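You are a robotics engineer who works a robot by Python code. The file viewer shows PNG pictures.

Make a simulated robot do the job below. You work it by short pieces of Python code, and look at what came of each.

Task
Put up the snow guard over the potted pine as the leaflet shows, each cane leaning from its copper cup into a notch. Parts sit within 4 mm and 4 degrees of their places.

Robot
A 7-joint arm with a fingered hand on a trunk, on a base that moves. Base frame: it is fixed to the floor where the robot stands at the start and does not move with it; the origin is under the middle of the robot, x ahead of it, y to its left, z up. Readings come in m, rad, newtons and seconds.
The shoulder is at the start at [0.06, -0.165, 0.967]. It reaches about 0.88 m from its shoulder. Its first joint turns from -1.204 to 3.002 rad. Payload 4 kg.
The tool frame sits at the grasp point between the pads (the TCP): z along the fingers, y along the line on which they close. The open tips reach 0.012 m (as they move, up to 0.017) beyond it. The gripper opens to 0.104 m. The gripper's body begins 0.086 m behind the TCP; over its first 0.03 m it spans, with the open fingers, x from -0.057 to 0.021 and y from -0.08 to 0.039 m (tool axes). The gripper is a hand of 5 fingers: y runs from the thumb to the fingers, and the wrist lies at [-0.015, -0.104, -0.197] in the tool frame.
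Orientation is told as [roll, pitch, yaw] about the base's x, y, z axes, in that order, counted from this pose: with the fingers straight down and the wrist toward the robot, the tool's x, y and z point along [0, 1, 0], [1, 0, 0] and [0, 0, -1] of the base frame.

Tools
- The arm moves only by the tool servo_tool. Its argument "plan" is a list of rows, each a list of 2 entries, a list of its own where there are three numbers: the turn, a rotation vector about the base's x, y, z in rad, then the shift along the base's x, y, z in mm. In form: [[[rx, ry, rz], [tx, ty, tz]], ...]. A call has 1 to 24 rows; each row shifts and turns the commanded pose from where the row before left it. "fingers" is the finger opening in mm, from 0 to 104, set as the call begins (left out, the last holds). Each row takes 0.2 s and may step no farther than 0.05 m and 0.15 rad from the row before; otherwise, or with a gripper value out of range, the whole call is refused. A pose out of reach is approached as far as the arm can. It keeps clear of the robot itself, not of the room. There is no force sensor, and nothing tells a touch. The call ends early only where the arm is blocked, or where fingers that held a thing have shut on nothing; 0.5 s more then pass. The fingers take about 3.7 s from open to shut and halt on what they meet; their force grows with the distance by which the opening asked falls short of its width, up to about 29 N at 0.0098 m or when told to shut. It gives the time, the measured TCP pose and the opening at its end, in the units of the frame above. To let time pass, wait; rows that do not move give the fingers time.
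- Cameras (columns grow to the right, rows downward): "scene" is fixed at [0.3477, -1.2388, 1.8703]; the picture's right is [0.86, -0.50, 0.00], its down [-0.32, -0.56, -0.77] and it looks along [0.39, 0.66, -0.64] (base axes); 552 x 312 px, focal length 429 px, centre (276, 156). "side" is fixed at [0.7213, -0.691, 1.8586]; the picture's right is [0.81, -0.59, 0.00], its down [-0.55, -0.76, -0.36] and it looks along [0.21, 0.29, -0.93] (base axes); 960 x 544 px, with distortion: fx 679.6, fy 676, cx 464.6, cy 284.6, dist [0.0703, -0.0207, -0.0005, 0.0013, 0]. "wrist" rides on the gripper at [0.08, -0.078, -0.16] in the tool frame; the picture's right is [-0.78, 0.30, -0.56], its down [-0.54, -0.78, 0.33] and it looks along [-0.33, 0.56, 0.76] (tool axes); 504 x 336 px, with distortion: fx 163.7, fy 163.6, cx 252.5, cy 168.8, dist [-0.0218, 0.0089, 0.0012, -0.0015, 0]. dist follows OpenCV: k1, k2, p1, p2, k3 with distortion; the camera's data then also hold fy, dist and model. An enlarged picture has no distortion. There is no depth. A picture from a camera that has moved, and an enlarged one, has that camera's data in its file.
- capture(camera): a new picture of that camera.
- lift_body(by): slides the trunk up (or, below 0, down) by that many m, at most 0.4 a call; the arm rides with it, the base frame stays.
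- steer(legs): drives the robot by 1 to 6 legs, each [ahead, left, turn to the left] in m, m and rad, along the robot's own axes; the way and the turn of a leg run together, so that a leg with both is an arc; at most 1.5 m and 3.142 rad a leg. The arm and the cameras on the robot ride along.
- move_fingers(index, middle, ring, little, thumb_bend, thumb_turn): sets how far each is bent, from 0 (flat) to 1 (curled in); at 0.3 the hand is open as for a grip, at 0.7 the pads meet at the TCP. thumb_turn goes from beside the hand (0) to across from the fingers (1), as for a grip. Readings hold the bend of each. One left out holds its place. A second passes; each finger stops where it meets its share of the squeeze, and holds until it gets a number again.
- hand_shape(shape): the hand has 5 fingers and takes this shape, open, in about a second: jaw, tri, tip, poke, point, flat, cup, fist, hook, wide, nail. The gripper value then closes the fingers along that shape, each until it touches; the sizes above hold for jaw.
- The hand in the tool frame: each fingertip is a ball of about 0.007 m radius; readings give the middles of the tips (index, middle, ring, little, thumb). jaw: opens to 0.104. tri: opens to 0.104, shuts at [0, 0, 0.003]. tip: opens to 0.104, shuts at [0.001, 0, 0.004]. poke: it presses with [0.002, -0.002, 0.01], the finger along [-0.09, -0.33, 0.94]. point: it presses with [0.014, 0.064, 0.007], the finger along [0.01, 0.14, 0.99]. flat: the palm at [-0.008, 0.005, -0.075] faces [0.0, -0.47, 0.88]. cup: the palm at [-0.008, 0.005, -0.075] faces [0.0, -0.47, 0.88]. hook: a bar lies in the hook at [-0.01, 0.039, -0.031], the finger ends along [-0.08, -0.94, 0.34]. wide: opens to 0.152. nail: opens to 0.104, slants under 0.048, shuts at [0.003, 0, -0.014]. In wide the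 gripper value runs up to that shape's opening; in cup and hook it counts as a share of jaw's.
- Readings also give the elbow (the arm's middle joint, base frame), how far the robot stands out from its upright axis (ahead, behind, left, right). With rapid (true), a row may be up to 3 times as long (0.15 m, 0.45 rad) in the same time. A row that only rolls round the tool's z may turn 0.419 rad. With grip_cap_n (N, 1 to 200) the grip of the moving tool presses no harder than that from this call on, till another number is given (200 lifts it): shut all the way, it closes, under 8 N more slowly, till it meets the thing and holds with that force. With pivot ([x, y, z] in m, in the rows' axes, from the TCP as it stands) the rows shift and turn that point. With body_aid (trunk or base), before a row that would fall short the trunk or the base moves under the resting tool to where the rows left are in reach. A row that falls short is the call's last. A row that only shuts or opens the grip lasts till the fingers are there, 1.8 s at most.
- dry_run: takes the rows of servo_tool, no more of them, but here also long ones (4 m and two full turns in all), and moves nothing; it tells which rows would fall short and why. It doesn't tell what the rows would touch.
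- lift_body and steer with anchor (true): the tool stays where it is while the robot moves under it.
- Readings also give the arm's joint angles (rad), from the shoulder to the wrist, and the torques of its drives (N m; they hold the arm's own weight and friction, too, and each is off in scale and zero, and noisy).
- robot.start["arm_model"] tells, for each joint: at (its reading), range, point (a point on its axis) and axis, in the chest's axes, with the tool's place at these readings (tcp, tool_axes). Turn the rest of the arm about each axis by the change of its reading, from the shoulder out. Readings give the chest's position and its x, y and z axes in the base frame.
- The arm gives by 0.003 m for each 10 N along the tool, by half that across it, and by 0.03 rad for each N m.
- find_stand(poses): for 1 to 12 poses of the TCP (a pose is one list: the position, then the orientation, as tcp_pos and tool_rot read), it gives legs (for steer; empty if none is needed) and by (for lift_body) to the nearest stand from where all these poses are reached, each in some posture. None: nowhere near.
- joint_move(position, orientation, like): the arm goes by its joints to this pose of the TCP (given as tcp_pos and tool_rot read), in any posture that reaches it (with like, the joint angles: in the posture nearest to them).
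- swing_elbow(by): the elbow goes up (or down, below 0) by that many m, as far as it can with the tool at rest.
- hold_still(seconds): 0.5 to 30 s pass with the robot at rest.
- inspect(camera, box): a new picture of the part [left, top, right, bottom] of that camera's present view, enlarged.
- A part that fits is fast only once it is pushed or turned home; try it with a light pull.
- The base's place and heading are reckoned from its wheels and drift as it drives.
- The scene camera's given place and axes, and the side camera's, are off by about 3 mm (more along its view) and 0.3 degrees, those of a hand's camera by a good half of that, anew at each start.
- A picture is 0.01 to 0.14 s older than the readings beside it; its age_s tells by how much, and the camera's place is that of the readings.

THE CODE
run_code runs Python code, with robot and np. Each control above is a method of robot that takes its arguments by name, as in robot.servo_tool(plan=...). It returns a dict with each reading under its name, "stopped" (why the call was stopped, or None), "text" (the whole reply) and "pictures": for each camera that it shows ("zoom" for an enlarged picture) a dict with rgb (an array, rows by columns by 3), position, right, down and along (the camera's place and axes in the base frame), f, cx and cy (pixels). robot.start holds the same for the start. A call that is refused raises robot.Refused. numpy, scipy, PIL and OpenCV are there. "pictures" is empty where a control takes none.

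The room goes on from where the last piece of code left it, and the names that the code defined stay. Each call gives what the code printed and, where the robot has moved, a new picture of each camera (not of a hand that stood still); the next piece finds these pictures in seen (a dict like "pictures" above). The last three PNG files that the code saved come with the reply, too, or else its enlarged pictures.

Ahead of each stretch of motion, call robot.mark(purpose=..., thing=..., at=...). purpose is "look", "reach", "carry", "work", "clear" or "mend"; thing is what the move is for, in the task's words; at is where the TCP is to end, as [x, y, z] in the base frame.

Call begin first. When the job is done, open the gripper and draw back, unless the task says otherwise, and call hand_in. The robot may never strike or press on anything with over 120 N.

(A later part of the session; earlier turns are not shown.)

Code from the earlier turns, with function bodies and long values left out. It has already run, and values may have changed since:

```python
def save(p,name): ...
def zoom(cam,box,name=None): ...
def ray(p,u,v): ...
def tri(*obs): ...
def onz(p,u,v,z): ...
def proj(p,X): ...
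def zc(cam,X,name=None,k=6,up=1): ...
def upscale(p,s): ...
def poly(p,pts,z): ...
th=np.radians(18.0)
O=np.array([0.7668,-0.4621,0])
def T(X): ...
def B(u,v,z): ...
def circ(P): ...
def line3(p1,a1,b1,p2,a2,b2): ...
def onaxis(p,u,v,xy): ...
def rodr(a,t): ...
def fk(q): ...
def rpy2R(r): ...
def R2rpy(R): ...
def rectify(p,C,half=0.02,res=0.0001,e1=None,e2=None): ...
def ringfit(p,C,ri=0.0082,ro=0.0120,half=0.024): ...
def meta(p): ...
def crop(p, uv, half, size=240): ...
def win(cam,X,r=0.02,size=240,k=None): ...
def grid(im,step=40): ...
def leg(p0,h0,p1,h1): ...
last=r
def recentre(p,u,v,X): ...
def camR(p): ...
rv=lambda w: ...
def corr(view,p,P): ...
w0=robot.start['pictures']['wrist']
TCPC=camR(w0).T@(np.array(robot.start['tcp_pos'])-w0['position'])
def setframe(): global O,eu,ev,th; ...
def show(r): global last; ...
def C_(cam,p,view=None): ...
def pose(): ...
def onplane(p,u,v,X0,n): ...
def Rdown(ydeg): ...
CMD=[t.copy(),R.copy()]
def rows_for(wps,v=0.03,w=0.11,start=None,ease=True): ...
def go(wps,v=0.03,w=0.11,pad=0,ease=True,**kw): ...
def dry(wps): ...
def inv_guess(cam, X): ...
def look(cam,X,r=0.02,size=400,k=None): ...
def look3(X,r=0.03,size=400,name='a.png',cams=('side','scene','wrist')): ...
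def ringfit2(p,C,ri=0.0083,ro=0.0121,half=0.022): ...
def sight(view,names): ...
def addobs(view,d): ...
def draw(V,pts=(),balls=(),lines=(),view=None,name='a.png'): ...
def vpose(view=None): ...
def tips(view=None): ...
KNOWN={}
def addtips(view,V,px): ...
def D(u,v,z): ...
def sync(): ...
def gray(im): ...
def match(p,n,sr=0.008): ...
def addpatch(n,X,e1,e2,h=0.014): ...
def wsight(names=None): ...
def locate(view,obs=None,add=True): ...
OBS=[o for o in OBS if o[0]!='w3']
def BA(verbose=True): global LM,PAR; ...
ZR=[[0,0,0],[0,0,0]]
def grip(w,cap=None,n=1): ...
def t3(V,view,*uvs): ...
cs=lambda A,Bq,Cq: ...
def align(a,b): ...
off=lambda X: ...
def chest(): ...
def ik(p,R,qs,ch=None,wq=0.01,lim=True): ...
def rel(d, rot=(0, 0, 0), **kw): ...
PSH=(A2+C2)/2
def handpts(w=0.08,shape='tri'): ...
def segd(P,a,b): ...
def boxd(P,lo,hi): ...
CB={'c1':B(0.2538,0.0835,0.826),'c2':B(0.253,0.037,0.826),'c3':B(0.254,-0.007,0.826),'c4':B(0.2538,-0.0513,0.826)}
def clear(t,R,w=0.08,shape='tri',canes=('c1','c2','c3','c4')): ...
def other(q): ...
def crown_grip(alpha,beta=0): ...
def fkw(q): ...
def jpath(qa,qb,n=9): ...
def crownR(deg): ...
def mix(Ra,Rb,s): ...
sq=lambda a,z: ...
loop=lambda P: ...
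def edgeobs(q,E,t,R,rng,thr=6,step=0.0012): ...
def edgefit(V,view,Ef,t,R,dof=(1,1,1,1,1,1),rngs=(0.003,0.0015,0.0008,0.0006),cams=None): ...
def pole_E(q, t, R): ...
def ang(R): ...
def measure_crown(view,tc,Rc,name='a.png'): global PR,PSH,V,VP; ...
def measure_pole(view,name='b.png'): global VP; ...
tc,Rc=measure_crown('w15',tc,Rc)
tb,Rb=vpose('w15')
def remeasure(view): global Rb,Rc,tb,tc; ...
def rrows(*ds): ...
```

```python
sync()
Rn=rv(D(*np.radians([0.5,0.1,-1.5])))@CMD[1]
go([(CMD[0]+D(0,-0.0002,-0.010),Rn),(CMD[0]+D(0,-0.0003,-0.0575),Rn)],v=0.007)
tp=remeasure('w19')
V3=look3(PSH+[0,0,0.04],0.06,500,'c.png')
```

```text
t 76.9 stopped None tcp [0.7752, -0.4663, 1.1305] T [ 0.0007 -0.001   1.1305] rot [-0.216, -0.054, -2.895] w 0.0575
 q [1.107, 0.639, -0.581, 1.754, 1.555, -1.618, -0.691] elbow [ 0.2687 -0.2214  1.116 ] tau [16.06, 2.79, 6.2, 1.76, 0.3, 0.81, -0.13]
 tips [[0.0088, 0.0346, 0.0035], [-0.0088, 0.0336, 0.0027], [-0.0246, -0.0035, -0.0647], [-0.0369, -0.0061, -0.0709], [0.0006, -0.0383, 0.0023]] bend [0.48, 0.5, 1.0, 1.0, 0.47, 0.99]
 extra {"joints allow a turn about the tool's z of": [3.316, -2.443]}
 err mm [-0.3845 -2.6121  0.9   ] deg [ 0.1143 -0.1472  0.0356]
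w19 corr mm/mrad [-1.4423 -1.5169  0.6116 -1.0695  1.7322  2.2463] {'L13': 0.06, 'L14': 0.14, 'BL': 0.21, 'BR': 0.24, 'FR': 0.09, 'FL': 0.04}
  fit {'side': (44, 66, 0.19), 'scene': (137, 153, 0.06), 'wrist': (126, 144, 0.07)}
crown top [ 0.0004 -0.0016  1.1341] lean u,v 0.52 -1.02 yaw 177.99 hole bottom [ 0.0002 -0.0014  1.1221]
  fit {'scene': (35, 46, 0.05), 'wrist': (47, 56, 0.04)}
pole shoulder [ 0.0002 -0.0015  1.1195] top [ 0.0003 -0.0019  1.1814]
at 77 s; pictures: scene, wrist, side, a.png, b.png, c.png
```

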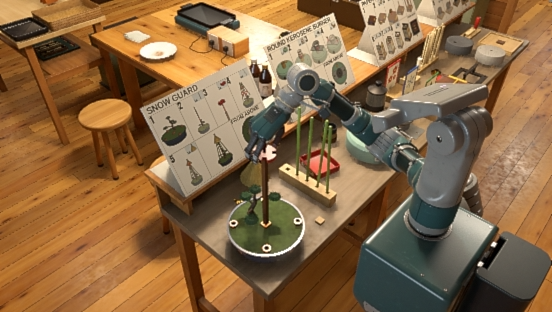

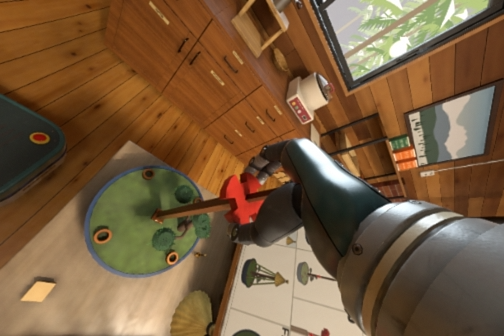

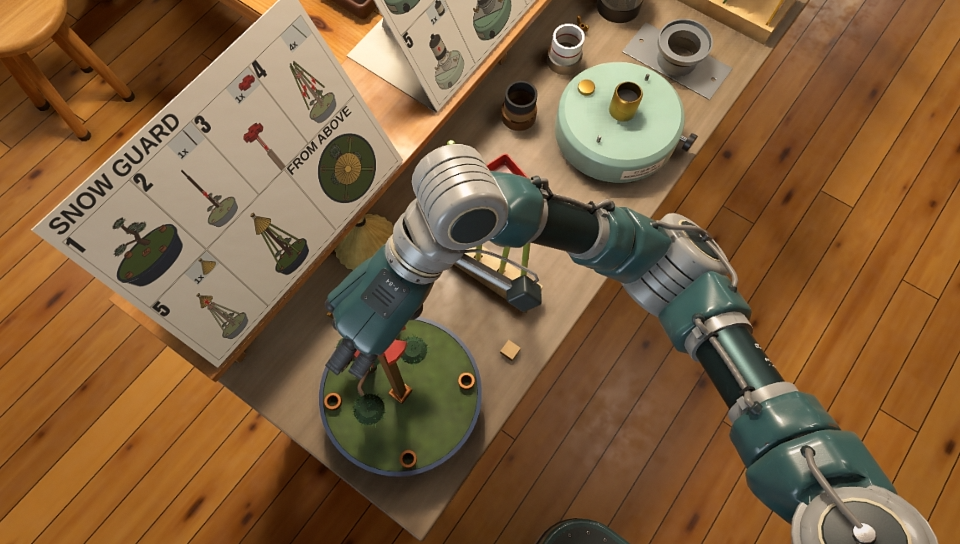

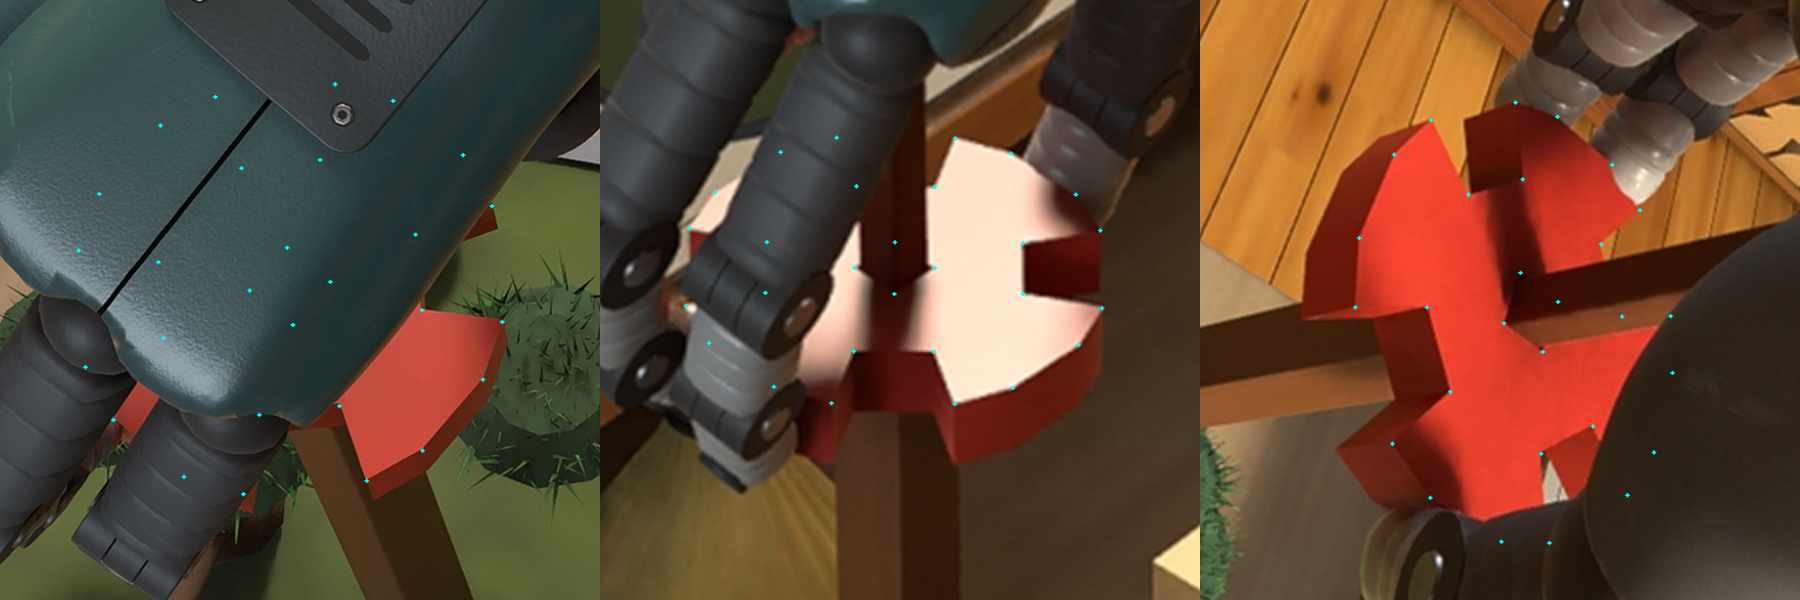

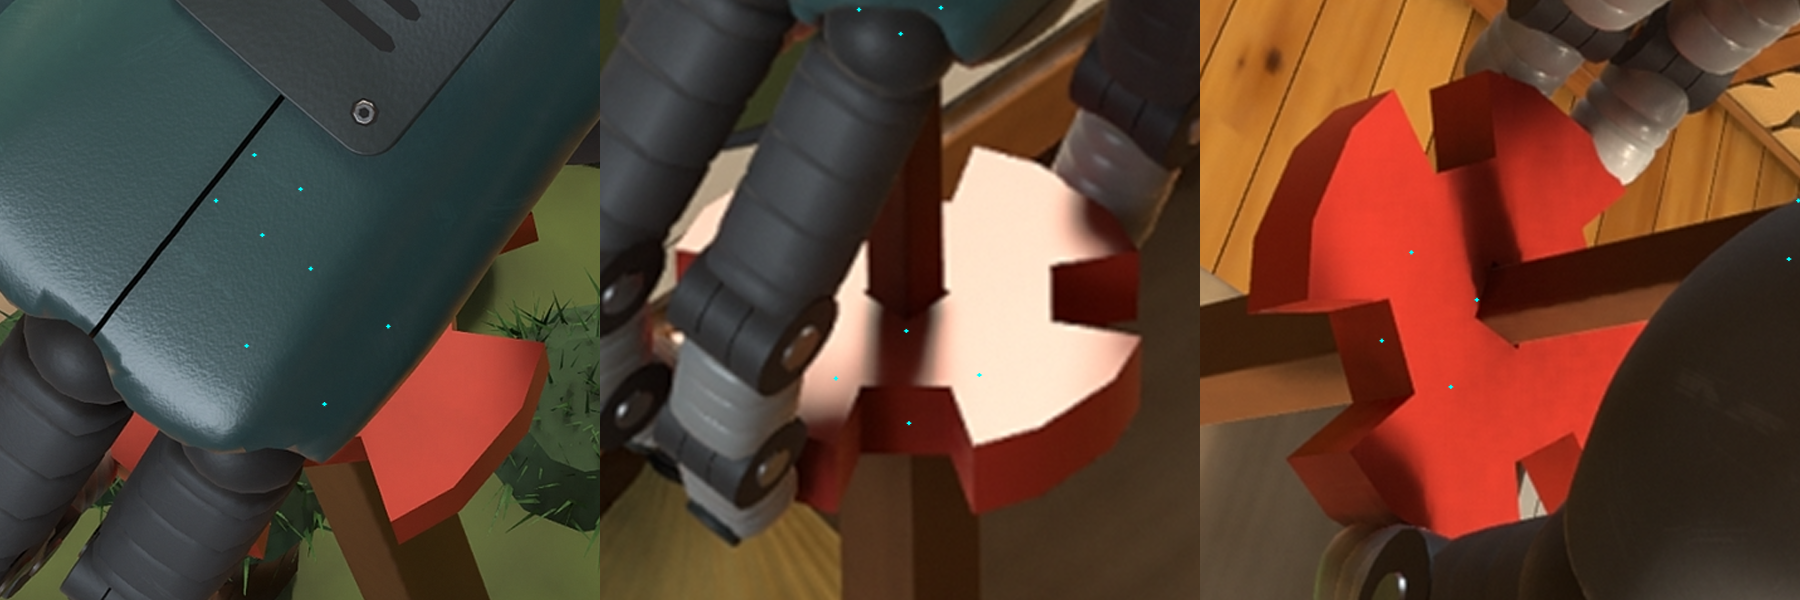

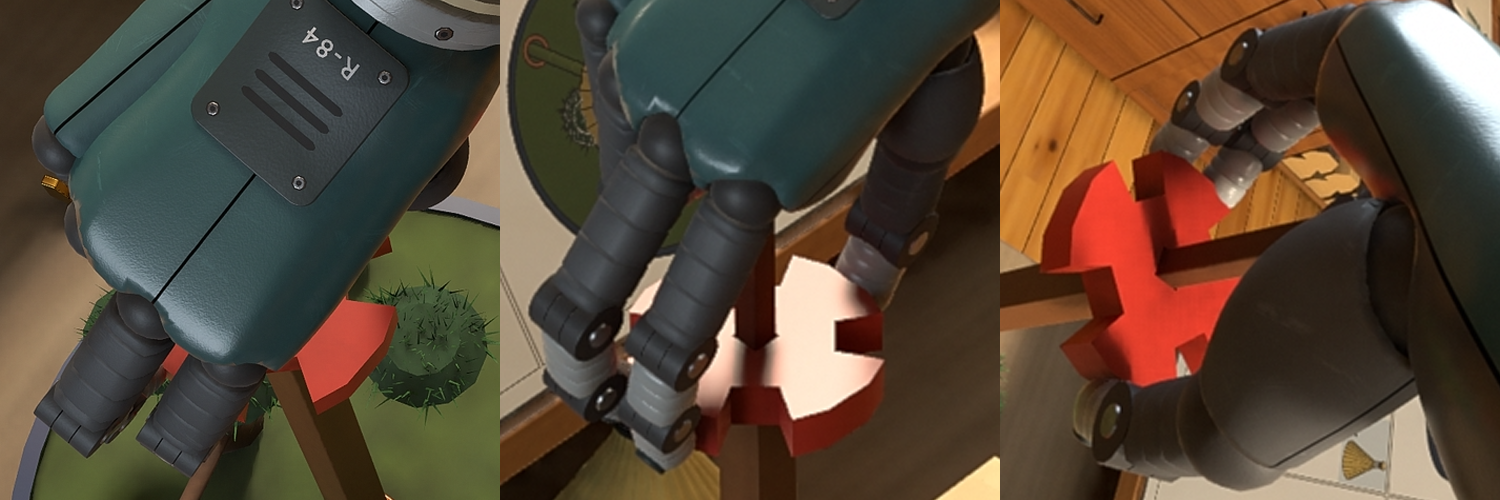

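```python
show(robot.servo_tool(plan=rrows((0,0.7,-1.2),(0,0.6,-1.2),(0,0.1,-1.0))))
robot.mark(purpose='clear',thing='notched crown',at=B(0.05,-0.005,1.215).tolist())
sync();p0=CMD[0].copy()
wps=[(p0+D(0,0.004,0.05),CMD[1]),(p0+D(0.012,0.003,0.076),CMD[1]),(B(0.075,-0.008,1.215),mix(CMD[1],Rdown(135),0.3))]
rows=[ZR,[[0,0,0],[0,0,0.5]]]+rows_for(wps,v=0.022)[0]
show(robot.servo_tool(plan=rows,fingers=82));CMD[0],CMD[1]=wps[-1]
locate('w20',add=False)
tc,Rc=measure_crown('w20',B(0.0003,0,1.1315),rv([0,0,th+np.radians(179)]))
```

```text
t 77.7 stopped None tcp [0.7748, -0.4634, 1.1289] T [0.0011 0.0019 1.1289] rot [-0.218, -0.054, -2.895] w 0.0575
 q [1.103, 0.639, -0.581, 1.749, 1.552, -1.614, -0.698] elbow [ 0.2715 -0.2236  1.1158] tau [15.19, 2.59, 5.53, 1.73, 0.23, 0.54, -0.14]
 tips [[0.0088, 0.0346, 0.0035], [-0.0088, 0.0336, 0.0027], [-0.0246, -0.0035, -0.0647], [-0.0369, -0.0061, -0.0709], [0.0006, -0.0383, 0.0023]] bend [0.49, 0.5, 1.0, 1.0, 0.47, 0.99]
 extra {"joints allow a turn about the tool's z of": [3.316, -2.443]}
t 81.3 stopped None tcp [0.849, -0.4522, 1.2132] T [ 0.0755 -0.0083  1.2132] rot [-0.15, -0.055, -3.115] w 0.0818
 q [1.262, 0.74, -0.496, 1.682, 1.634, -1.759, -0.513] elbow [ 0.299  -0.2294  1.1677] tau [15.9, 1.95, 5.49, 1.27, 0.33, 0.71, -0.1]
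 tips [[0.0092, 0.0473, 0.0044], [-0.0083, 0.0483, 0.003], [-0.0248, -0.0074, -0.0544], [-0.0363, -0.0081, -0.0624], [0.0, -0.0488, 0.0031]] bend [0.39, 0.39, 0.95, 0.96, 0.38, 0.99]
 extra {"joints allow a turn about the tool's z of": [3.665, -2.269]}
w20 corr mm/mrad [-2.3368 -0.8613 -0.1578 -0.9308  0.876   1.5559] {'L06': 0.12, 'L07': 0.05, 'L10': 0.04, 'L11': 0.06, 'L12': 0.09, 'BL': 8.05, 'BR': 0.15, 'FR': 0.16, 'FL': 0.06}
  fit {'side': (218, 236, 0.05), 'scene': (220, 229, 0.08), 'wrist': (83, 212, 0.32)}
crown top [ 0.0003 -0.0003  1.1322] lean u,v -0.24 -0.27 yaw 178.90 hole bottom [ 0.0003 -0.0002  1.1202]
at 81 s; pictures: scene, wrist, side, a.png
```

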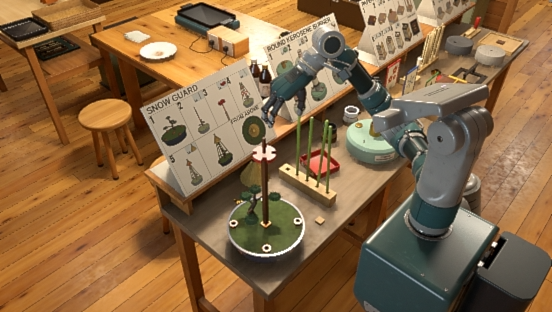

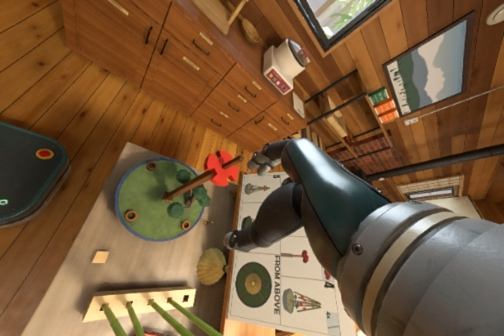

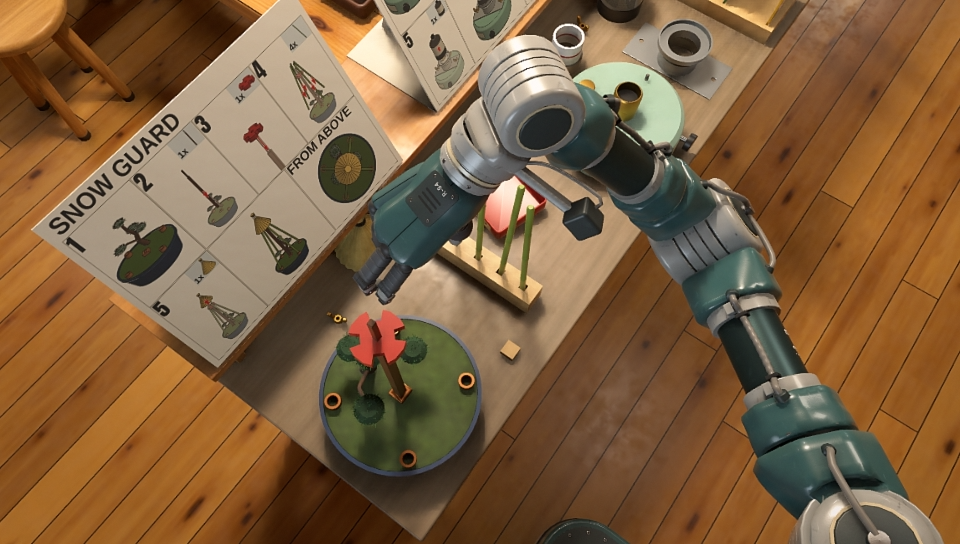

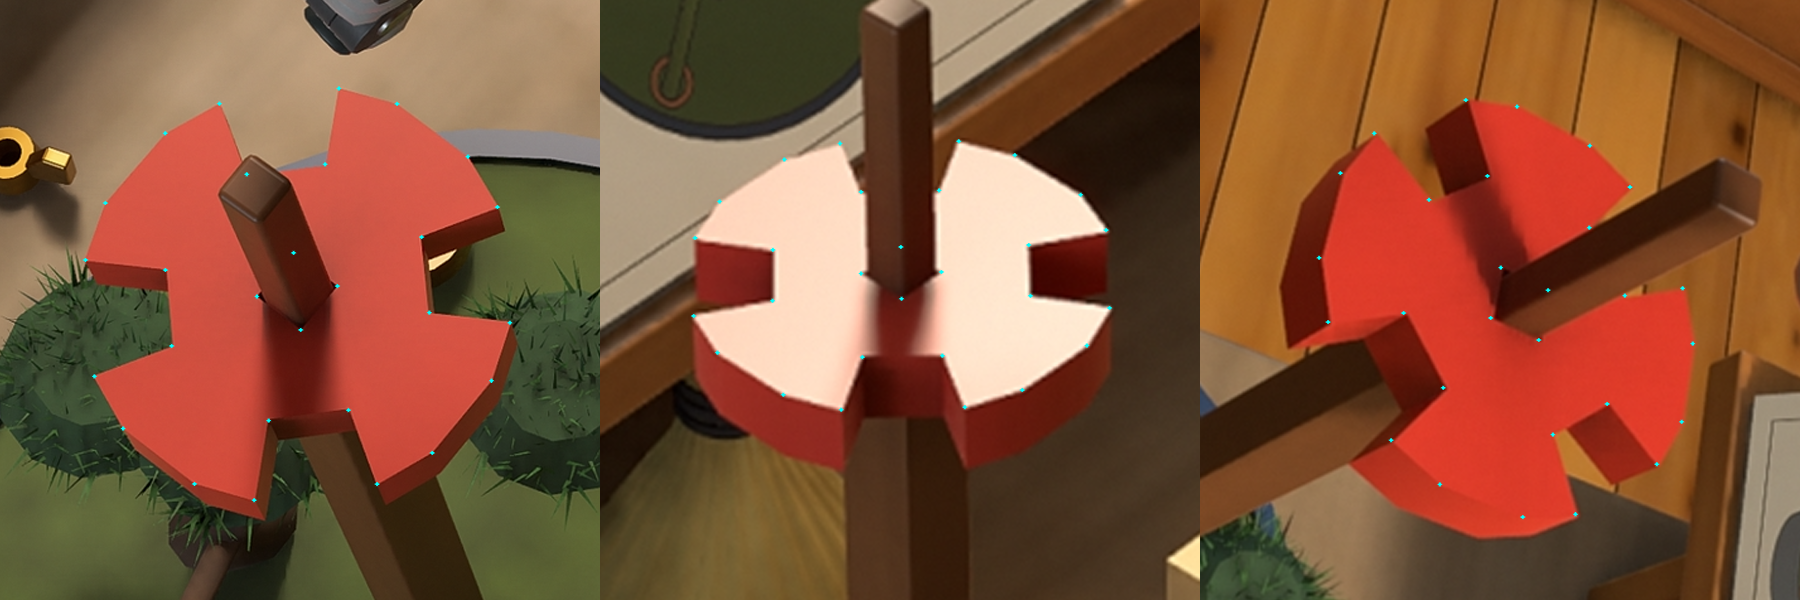

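```python
CROWN=(tc.copy(),Rc.copy())
save(np.hstack([draw({'side':look('side',LM[n],0.015,200)},[LM[n]],name=None) for n in ['c1','c2','c3','c4']]),'b.png')
PIN=np.array([0.0003,0.0,0.0035])
def Rlean(y,lean=0):return Rdown(y)@rv([0,-np.radians(lean),0])
print(T(O-Rlean(135,30)[:,2]))
def pinchpt(n,d=0.0105):
    a=LM[n]-CB[n];return LM[n]-a/np.linalg.norm(a)*d
def start_from(view):CMD[0],CMD[1]=vpose(view)
def checked(wps,v=0.03,w=0.11,**kw):
    rows=rows_for(wps,v,w)[0]
    if len(rows)>24:rows=rows_for(wps,v*len(rows)/21,w*len(rows)/21)[0][:24]
    d=robot.dry_run(plan=rows)['text']
    if not d.startswith('every row'):print(d);raise SystemExit('not in reach')
    return go(wps,v=v,w=w,**kw)
Rg=Rlean(135,0);tg=pinchpt('c4')-Rg@PIN
robot.mark(purpose='reach',thing='cane',at=tg.tolist())
start_from('w20')
show(robot.hand_shape(shape='tip'))
checked([(tg+D(-0.03,0,0.065),mix(CMD[1],Rg,0.85)),(tg+[0,0,0.026],Rg)],v=0.022,fingers=22,pad=1)
locate('w21',add=False)
V=look3(LM['c4']+[0,0,0.01],0.035,500)
F=tips('w21');draw(V,[LM['c4']],[(F[0],.0072),(F[4],.008)],view='w21');t,R=vpose('w21');print(R.T@(tg-t)*1000)
```

```text
[-0.3536 -0.3536  0.866 ]
t 82.2 stopped None tcp [0.8477, -0.4527, 1.2138] T [ 0.0741 -0.0084  1.2138] rot [-0.148, -0.056, -3.122] w 0.0949
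 q [1.262, 0.74, -0.497, 1.684, 1.63, -1.758, -0.503] elbow [ 0.299  -0.2294  1.1677] tau [16.17, 2.54, 5.83, 1.09, 0.26, 0.74, -0.13]
 tips [[0.0006, 0.0547, 0.0027], [-0.0091, -0.004, -0.0414], [-0.0248, -0.0074, -0.0544], [-0.0363, -0.0081, -0.0624], [-0.0001, -0.0601, 0.0019]] bend [0.32, 0.9, 0.95, 0.96, 0.33, 0.98]
t 85.4 stopped None tcp [1.025, -0.4346, 1.125] T [ 0.2493 -0.041   1.125 ] rot [0.001, 0.0, 2.635] w 0.0218
 q [0.826, 1.173, -0.29, 1.723, 1.637, -1.578, -0.401] elbow [ 0.3847 -0.3702  1.1486] tau [12.01, 9.12, 6.51, 0.86, 0.37, 0.57, -0.17]
 tips [[0.0004, 0.0183, 0.0042], [-0.0083, -0.0044, -0.0472], [-0.025, -0.0086, -0.0546], [-0.0361, -0.0093, -0.0622], [-0.0005, -0.0188, 0.0033]] bend [0.61, 0.93, 0.95, 0.96, 0.61, 1.0]
 extra {"joints allow a turn about the tool's z of": [3.491, -2.443]}
 err mm [2.1405 0.1391 1.0706] deg [-0.0502  0.0276 -0.387 ]
w21 corr mm/mrad [-0.9601 -0.6216 -0.4518 -0.5453  0.0604  0.8761] {'L00': 0.15, 'L01': 0.04, 'L02': 0.09, 'L03': 0.08, 'L04': 0.01, 'L05': 0.03, 'L06': 0.18, 'L07': 0.04, 'L08': 0.14, 'L09': 0.12, 'L12': 0.18, 'L13': 0.12, 'L14': 0.08, 'BL': 0.18, 'BR': 0.14, 'FR': 0.16, 'FL': 0.18}
[ 0.1096  1.272  26.6187]
at 85 s; pictures: scene, wrist, side, b.png, a.png
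```

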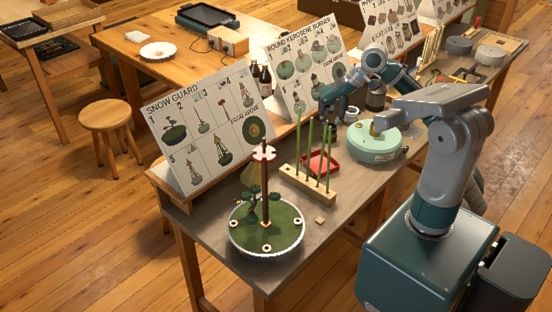

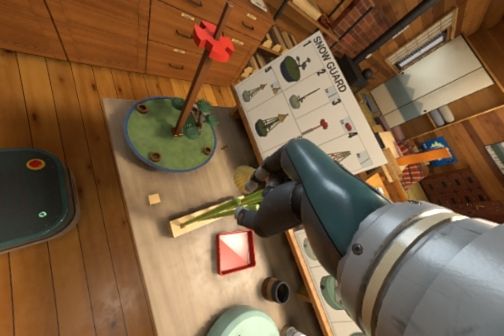

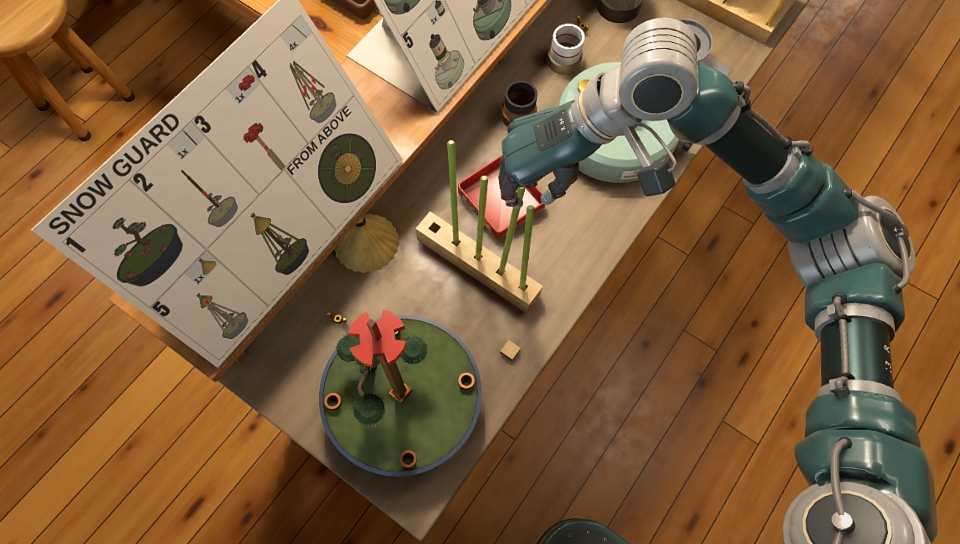

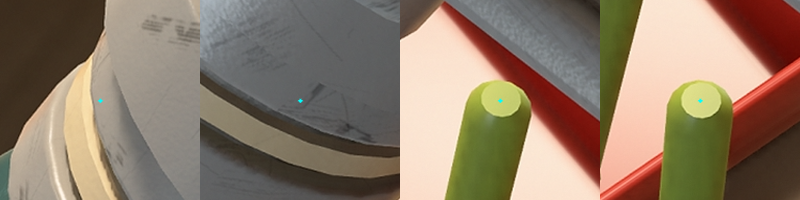

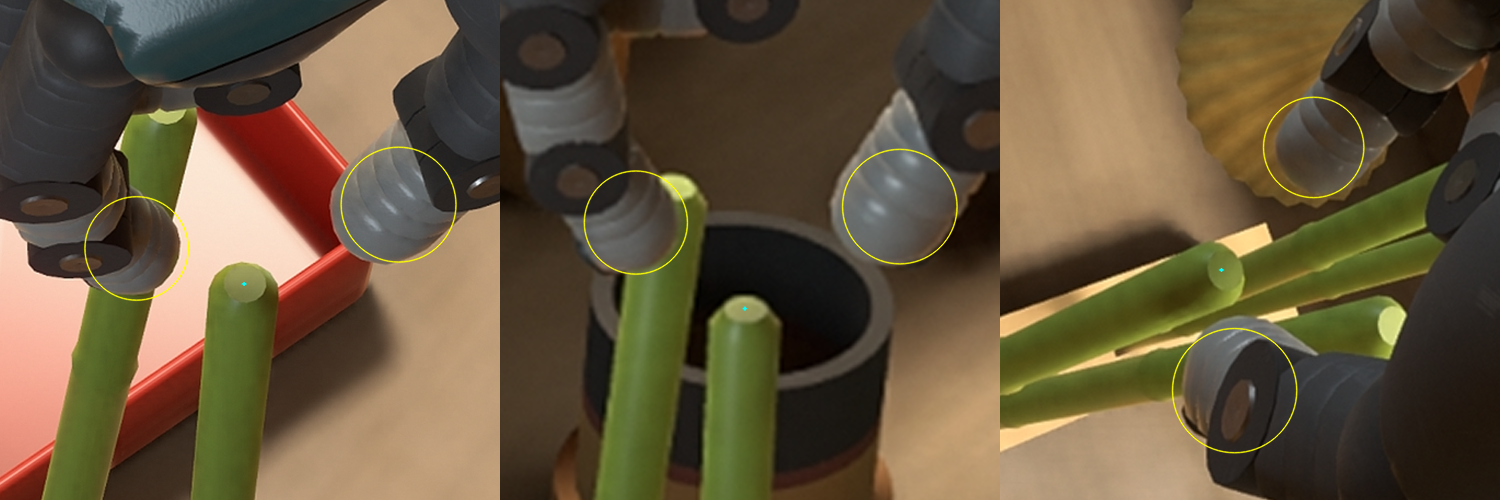

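```python
PIN=np.array([0.0003,0.001,0.0035]);tg=pinchpt('c4')-Rg@PIN
start_from('w21')
go([(tg,Rg)],v=0.01,pad=1)
def pinchcheck(view,n):
    global V
    locate(view,add=False)
    V=look3(pinchpt(n),0.03,500)
    F=tips(view);draw(V,[LM[n],pinchpt(n)],[(F[0],.0072),(F[4],.008)],view=view);t,R=vpose(view);print('cane from pinch (tool mm)',(R.T@(pinchpt(n)-t)-PIN)*1000)
pinchcheck('w22','c4')
```

```text
t 87.1 stopped None tcp [1.0242, -0.4327, 1.0976] T [ 0.2491 -0.0389  1.0976] rot [-0.005, 0.002, 2.644] w 0.0218
 q [0.735, 1.189, -0.278, 1.742, 1.63, -1.51, -0.436] elbow [ 0.3912 -0.378   1.1401] tau [11.73, 9.89, 7.18, 1.6, 0.33, 0.57, -0.06]
 tips [[0.0004, 0.0183, 0.0042], [-0.0083, -0.0044, -0.0472], [-0.025, -0.0086, -0.0546], [-0.0361, -0.0093, -0.0622], [-0.0005, -0.0188, 0.0033]] bend [0.61, 0.93, 0.95, 0.96, 0.61, 1.0]
 extra {"joints allow a turn about the tool's z of": [3.491, -2.443]}
 err mm [ 0.4628  2.5183 -0.3294] deg [ 0.1968 -0.2377  0.1289]
w22 corr mm/mrad [-2.0018  0.1685  1.2288  1.3431  0.8198  2.0456] {'L00': 0.06, 'L01': 0.05, 'L02': 0.06, 'L03': 0.05, 'L04': 0.03, 'L05': 0.07, 'L06': 0.15, 'L07': 0.01, 'L08': 0.08, 'L09': 0.14, 'L10': 0.11, 'L12': 0.13, 'L13': 0.12, 'L14': 0.07, 'BL': 0.09, 'BR': 0.04, 'FR': 0.07, 'FL': 0.12}
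cane from pinch (tool mm) [ 1.653  -2.6274  0.8892]
at 87 s; pictures: scene, wrist, side, a.png
```

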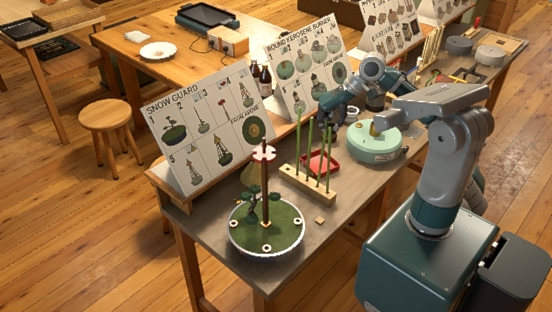

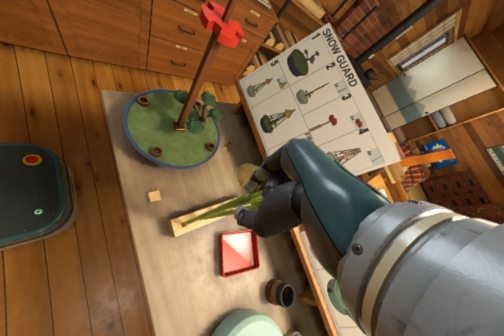

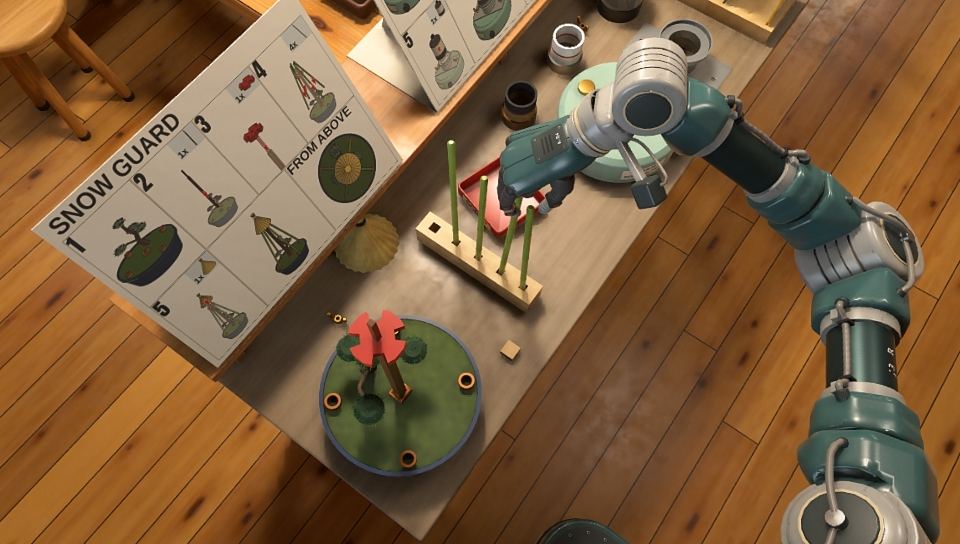

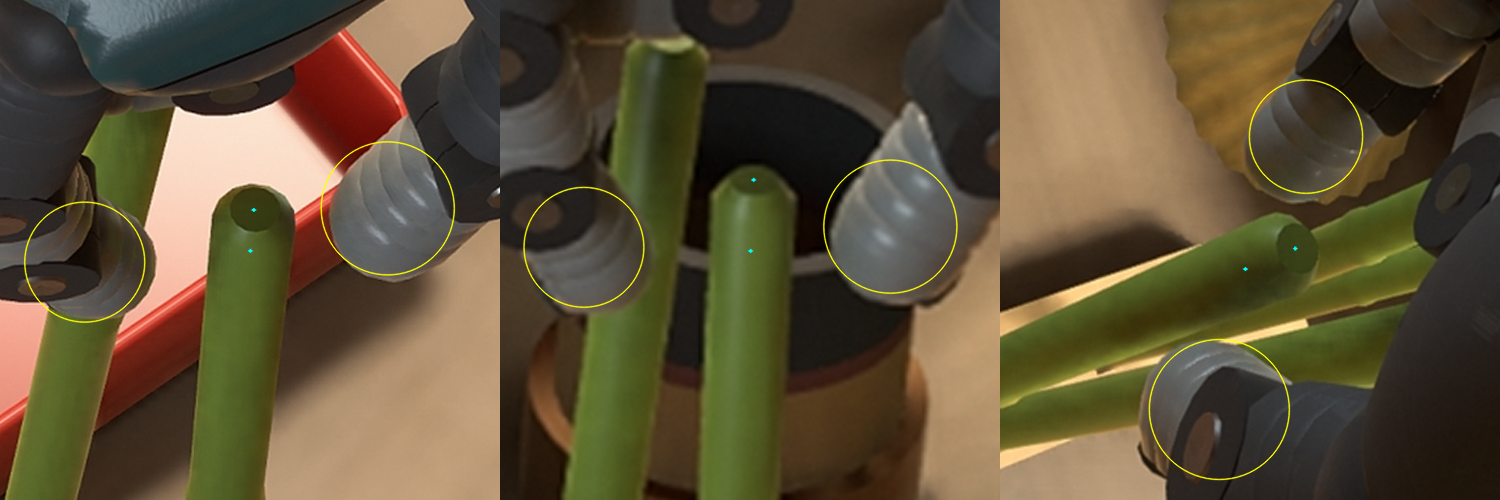

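```python
RCT=camR(w0).T@rpy2R(robot.start['tool_rot'])
def pose():
    p=robot.capture(camera='wrist')['pictures']['wrist'];Rc_=camR(p);return p['position']+Rc_@TCPC,Rc_@RCT
t,R=vpose('w22');print(pose()[0],last['tcp_pos'])
a=t3(V,'w22',(95,259),(593,255),(1301,143));b=t3(V,'w22',(396,215),(897,238),(1209,410))
print(R.T@(a-t),R.T@(b-t),R.T@(pinchpt('c4')-t),'cane from tips',R.T@(pinchpt('c4')-(a+b)/2)*1000)
F=tips('w22');draw(V,[LM['c4']],[(F[0],.0072),(F[4],.008)],view='w22');
```

```text
[ 1.0227 -0.432   1.098 ] [1.0242, -0.4327, 1.0976]
   [ 0.2348 -0.0264  1.0939] res [0.4759 0.461  0.3512]
   [ 0.2608 -0.0523  1.0948] res [0.29   0.3189 0.3221]
[0.0002 0.0155 0.0053] [ 0.0003 -0.0212  0.0045] [ 0.0018 -0.0033  0.0048] cane from tips [ 1.5715 -0.4343 -0.0936]
at 87 s; pictures: a.png
```

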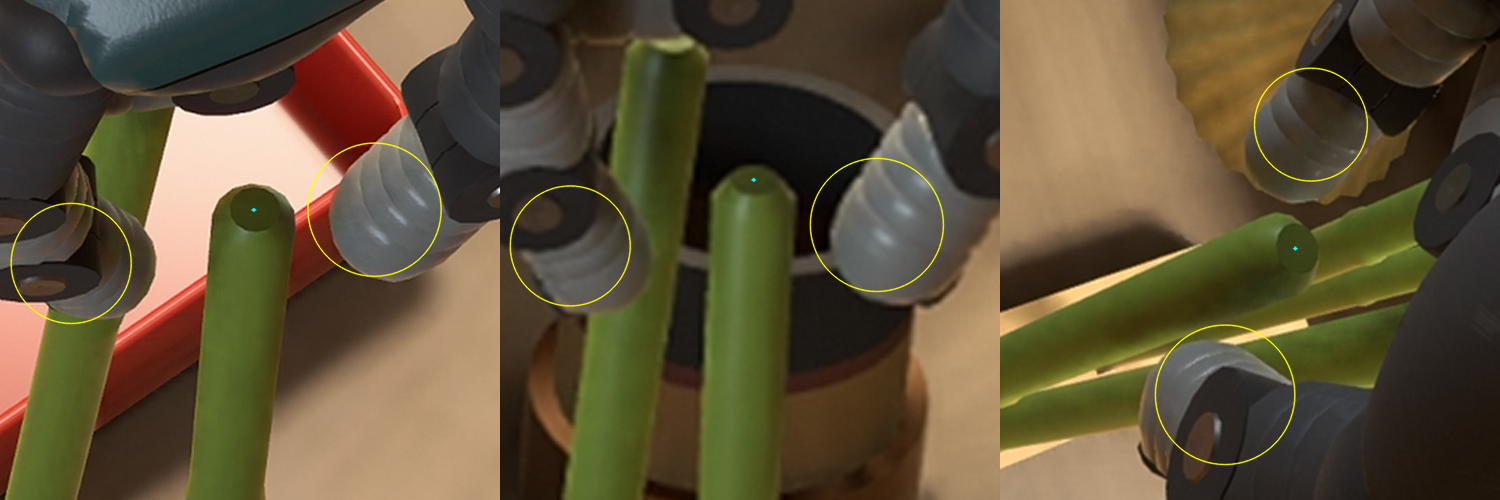

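```python
def campose(view,p):
    q=C_('wrist',p,view);Rq=camR(q);c=PAR['wrist'];Rn=Rq@rv(c[3:]).T
    return q['position']-Rn@c[:3]+Rn@TCPC,Rn@RCT
offs=[]
for v in ['w2','w3']:
    p=[o[2] for o in OBS if o[0]==v][0];t,R=campose(v,p)
    for n in ['zi_'+v,'zt_'+v]:offs.append(R.T@(LM[n]-t)-KNOWN[n][3])
t,R=campose('w22',V['wrist'])
offs+=[R.T@(a-t)-last['fingertips'][0],R.T@(b-t)-last['fingertips'][4]]
print(np.array(offs)*1000);HOFF=np.mean(offs,0)
def pose():return np.array(last['tcp_pos']),rpy2R(last['tool_rot'])
def vpose(view=None):
    t,R=campose(view,robot.capture(camera='wrist')['pictures']['wrist']);return t+R@HOFF,R
PIN=np.array([0.0003,0.0,0.0035])
t,R=vpose('w22');print(t,(R.T@(pinchpt('c4')-t)-PIN)*1000)
F=tips('w22');draw(V,[LM['c4']],[(F[0],.0072),(F[4],.008)],view='w22');
```

```text
[[ 0.3171 -1.9227  1.5353]
 [ 0.1782 -2.6751  1.4996]
 [-0.4493 -2.1852  1.856 ]
 [-0.2648 -2.2708  2.9495]
 [-0.1607 -2.8516  1.1019]
 [ 0.7886 -2.4242  1.1541]]
[ 1.0227 -0.433   1.0975] [ 1.4673 -0.9339 -0.3983]
at 87 s; pictures: a.png
```

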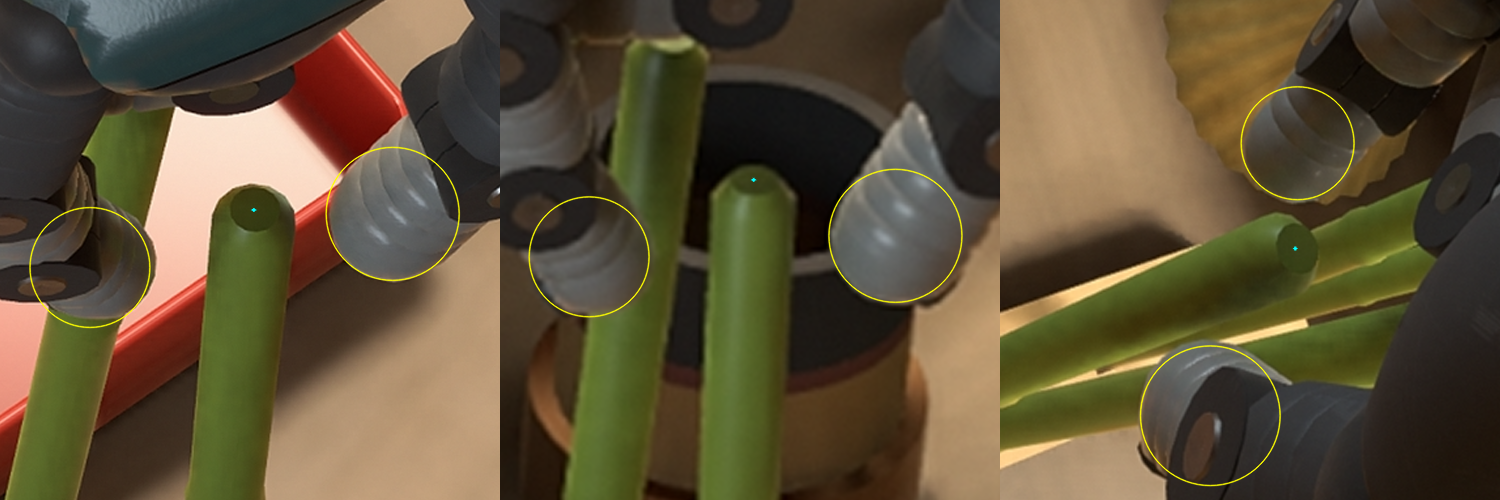

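```python
def pinch(view,n,cap=6):
    t,R=vpose(view);d=(pinchpt(n)-R@PIN-t)*1000
    show(robot.servo_tool(plan=[[[0,0,0],d.tolist()]]+[ZR]*7,fingers=0,grip_cap_n=cap))
pinch('w22','c4')
pinchcheck('w23','c4')
```

```text
t 89.2 stopped None tcp [1.0235, -0.4349, 1.0974] T [ 0.2478 -0.0409  1.0974] rot [-0.005, 0.002, 2.644] w 0.0068
 q [0.728, 1.194, -0.274, 1.749, 1.634, -1.506, -0.433] elbow [ 0.3862 -0.3809  1.1427] tau [11.29, 9.68, 6.95, 1.38, 0.34, 0.68, -0.15]
 tips [[0.0008, 0.0093, 0.0038], [-0.0082, -0.003, -0.0567], [-0.0255, -0.0063, -0.0635], [-0.0359, -0.0077, -0.0704], [-0.0001, -0.0123, 0.0023]] bend [0.68, 1.0, 1.0, 1.0, 0.66, 1.0]
 extra {"joints allow a turn about the tool's z of": [3.491, -2.443]}
w23 corr mm/mrad [-1.6634  0.4607  0.9856  0.4332 -0.1741 -0.8593] {'L00': 0.03, 'L01': 0.07, 'L02': 0.08, 'L03': 0.07, 'L04': 0.01, 'L05': 0.05, 'L06': 0.15, 'L07': 0.12, 'L08': 0.04, 'L09': 0.07, 'L10': 0.12, 'L12': 0.13, 'L13': 0.11, 'L14': 0.04, 'BL': 0.06, 'BR': 0.08, 'FR': 0.15, 'FL': 0.16}
cane from pinch (tool mm) [0.0681 0.0127 0.1655]
at 89 s; pictures: scene, wrist, side, a.png
```

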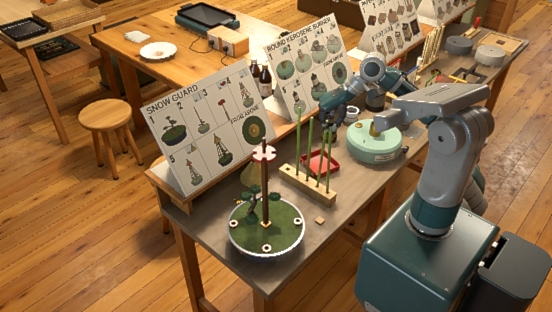

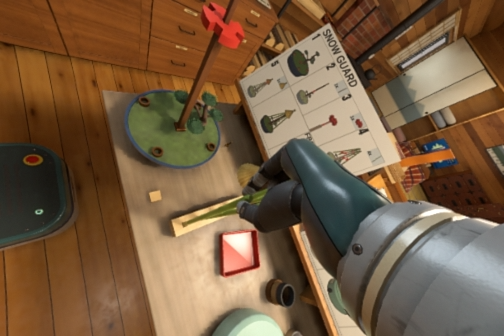

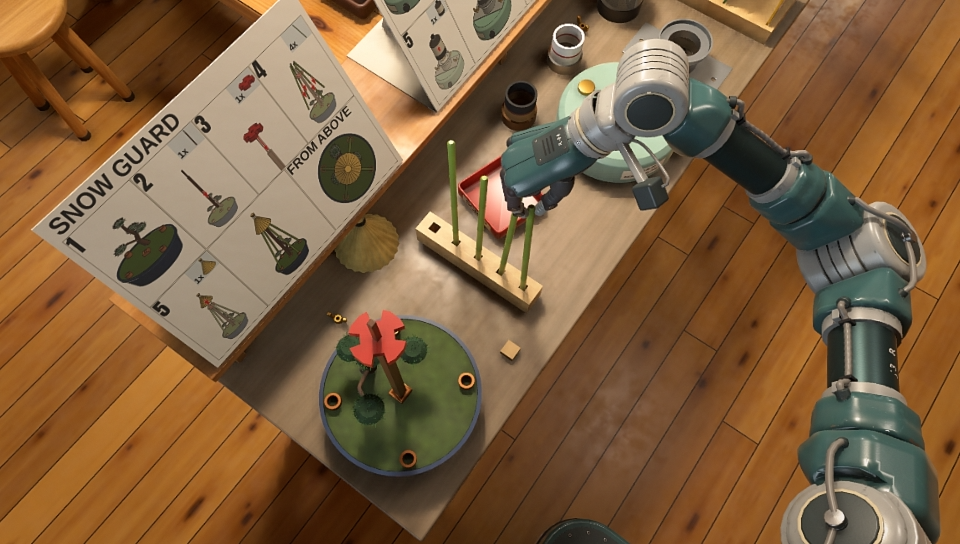

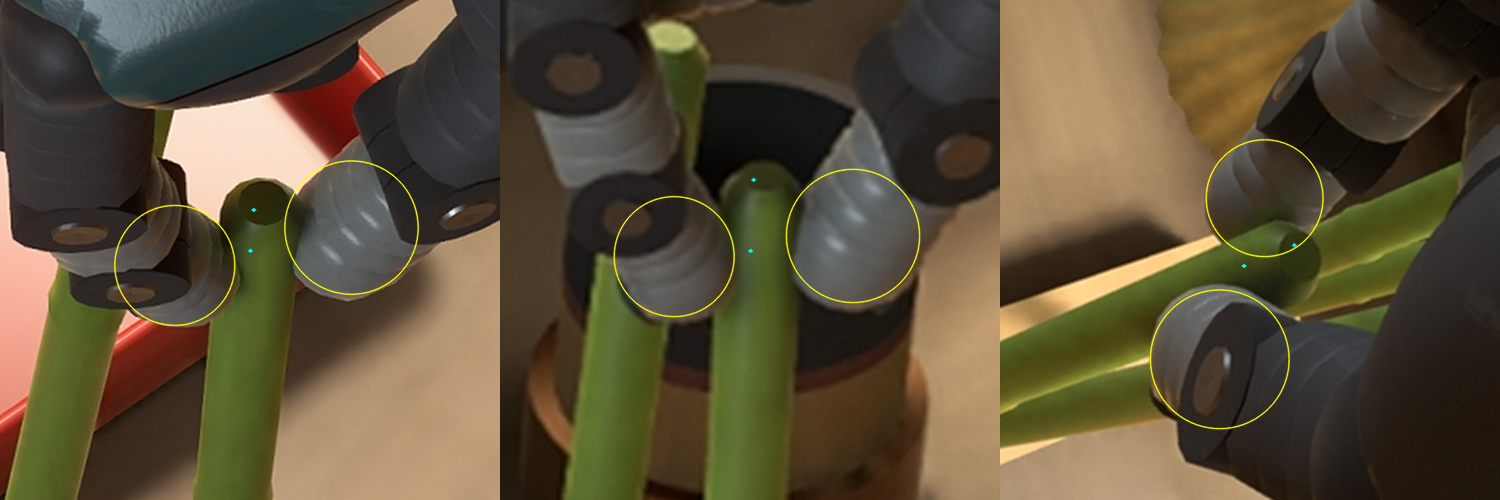

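```python
robot.mark(purpose='carry',thing='cane',at=B(0.018,0.018,1.147).tolist())
start_from('w23');p0=CMD[0].copy();pa=look('wrist',p0,0.03,500)
go([(p0+D(0.001,-0.001,0.03),CMD[1])],v=0.012)
V=look3(CMD[0]-[0,0,0.0035],0.03,500)
```

```text
t 90.7 stopped None tcp [1.0261, -0.436, 1.1263] T [ 0.25   -0.0426  1.1263] rot [-0.005, 0.002, 2.644] w 0.0072
 q [0.829, 1.175, -0.286, 1.728, 1.641, -1.587, -0.407] elbow [ 0.3858 -0.3669  1.1487] tau [10.86, 9.22, 6.93, 1.54, 0.41, 0.64, -0.09]
 tips [[0.0017, 0.0076, 0.0043], [-0.009, -0.0017, -0.0592], [-0.0249, -0.0056, -0.0648], [-0.0368, -0.0054, -0.0697], [0.0013, -0.0122, 0.0021]] bend [0.68, 1.0, 1.0, 1.0, 0.66, 1.0]
 extra {"joints allow a turn about the tool's z of": [3.491, -2.443]}
 err mm [ 1.9752 -0.6275 -1.7966] deg [ 0.0434  0.0556 -0.049 ]
at 91 s; pictures: scene, wrist, side, a.png
```

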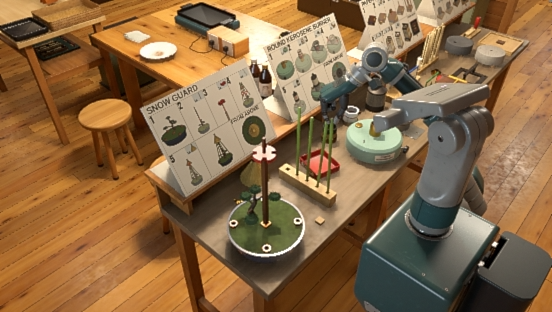

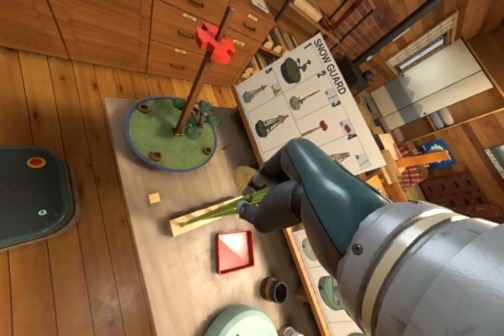

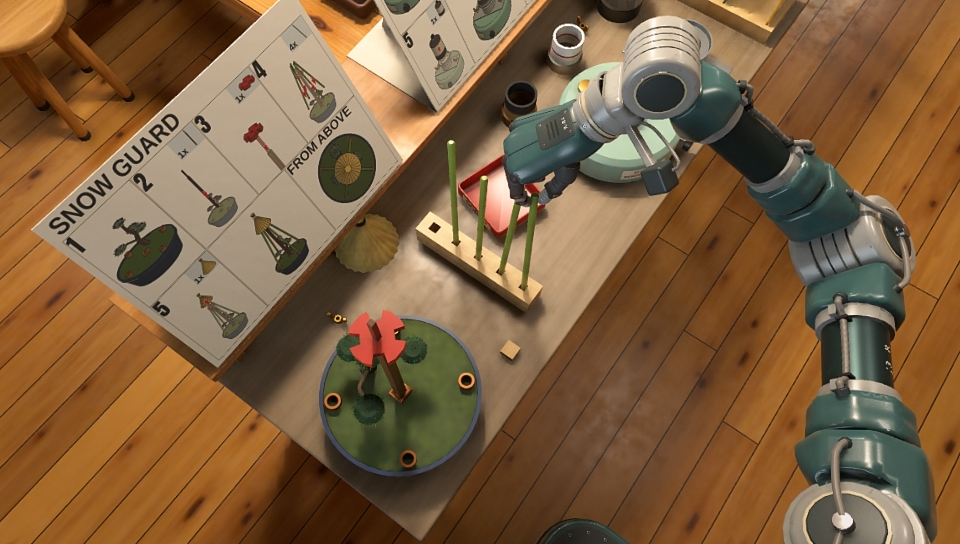

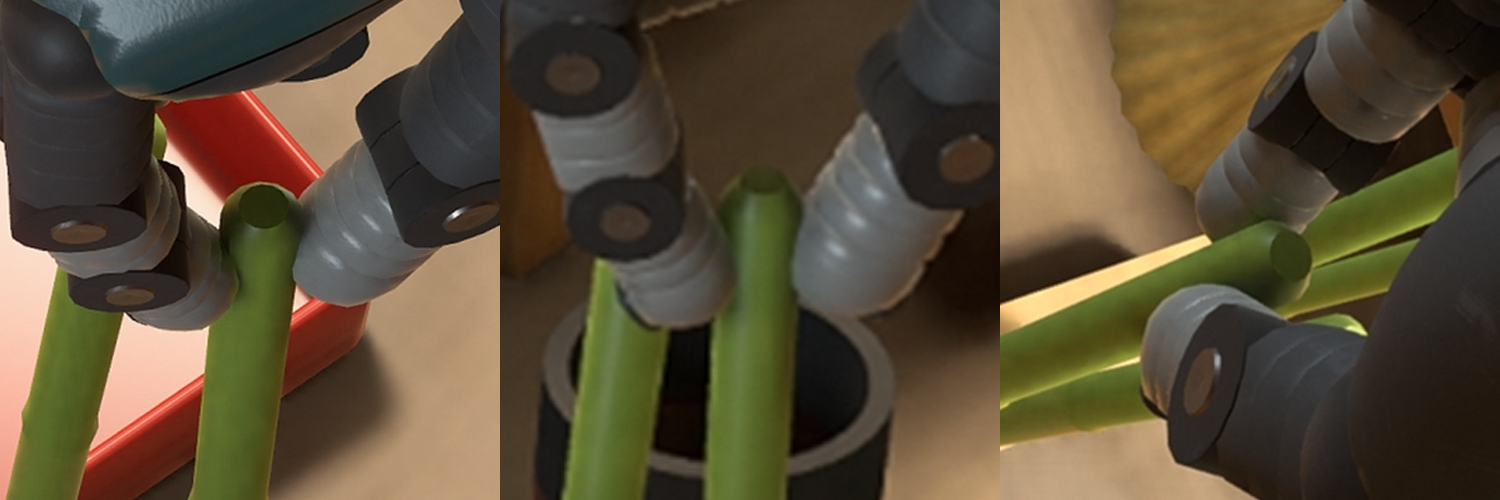

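```python
R=CMD[1]
checked([(B(0.247,-0.042,1.16),R),(B(0.21,-0.015,1.186),R),(B(0.125,0.06,1.188),R),(B(0.0707-0.010,0.0707+0.010,1.182),R)],v=0.02,pad=3)
locate('w24',add=False)
V=look3(LM['BR']+[0,0,0.01],0.04,500)
V2=look3(CMD[0]-[0,0,0.02],0.05,500,'b.png')
```

```text
t 94.6 stopped None tcp [0.8109, -0.3708, 1.1815] T [0.0619 0.0805 1.1815] rot [-0.005, 0.002, 2.644] w 0.0072
 q [1.316, 0.602, -0.623, 1.466, 1.292, -1.677, -0.154] elbow [ 0.2605 -0.1962  1.1711] tau [18.01, 1.94, 5.97, 2.24, 0.18, 0.76, -0.09]
 tips [[0.0012, 0.0088, 0.0038], [-0.009, -0.0017, -0.0592], [-0.0249, -0.0056, -0.0648], [-0.0368, -0.0054, -0.0697], [0.0013, -0.0122, 0.0021]] bend [0.68, 1.0, 1.0, 1.0, 0.66, 1.0]
 extra {"joints allow a turn about the tool's z of": [2.967, -1.222]}
 err mm [ 1.1529  0.1652 -0.5   ] deg [ 0.0434  0.0556 -0.049 ]
w24 corr mm/mrad [-1.5182  0.7511  0.0371  1.1913  1.4646  1.4424] {'L00': 0.1, 'L01': 0.09, 'L03': 0.1, 'L07': 0.03, 'L08': 0.03, 'L11': 0.11, 'BL': 4.37, 'BR': 0.15, 'FR': 0.08, 'FL': 0.04}
at 95 s; pictures: scene, wrist, side, a.png, b.png
```

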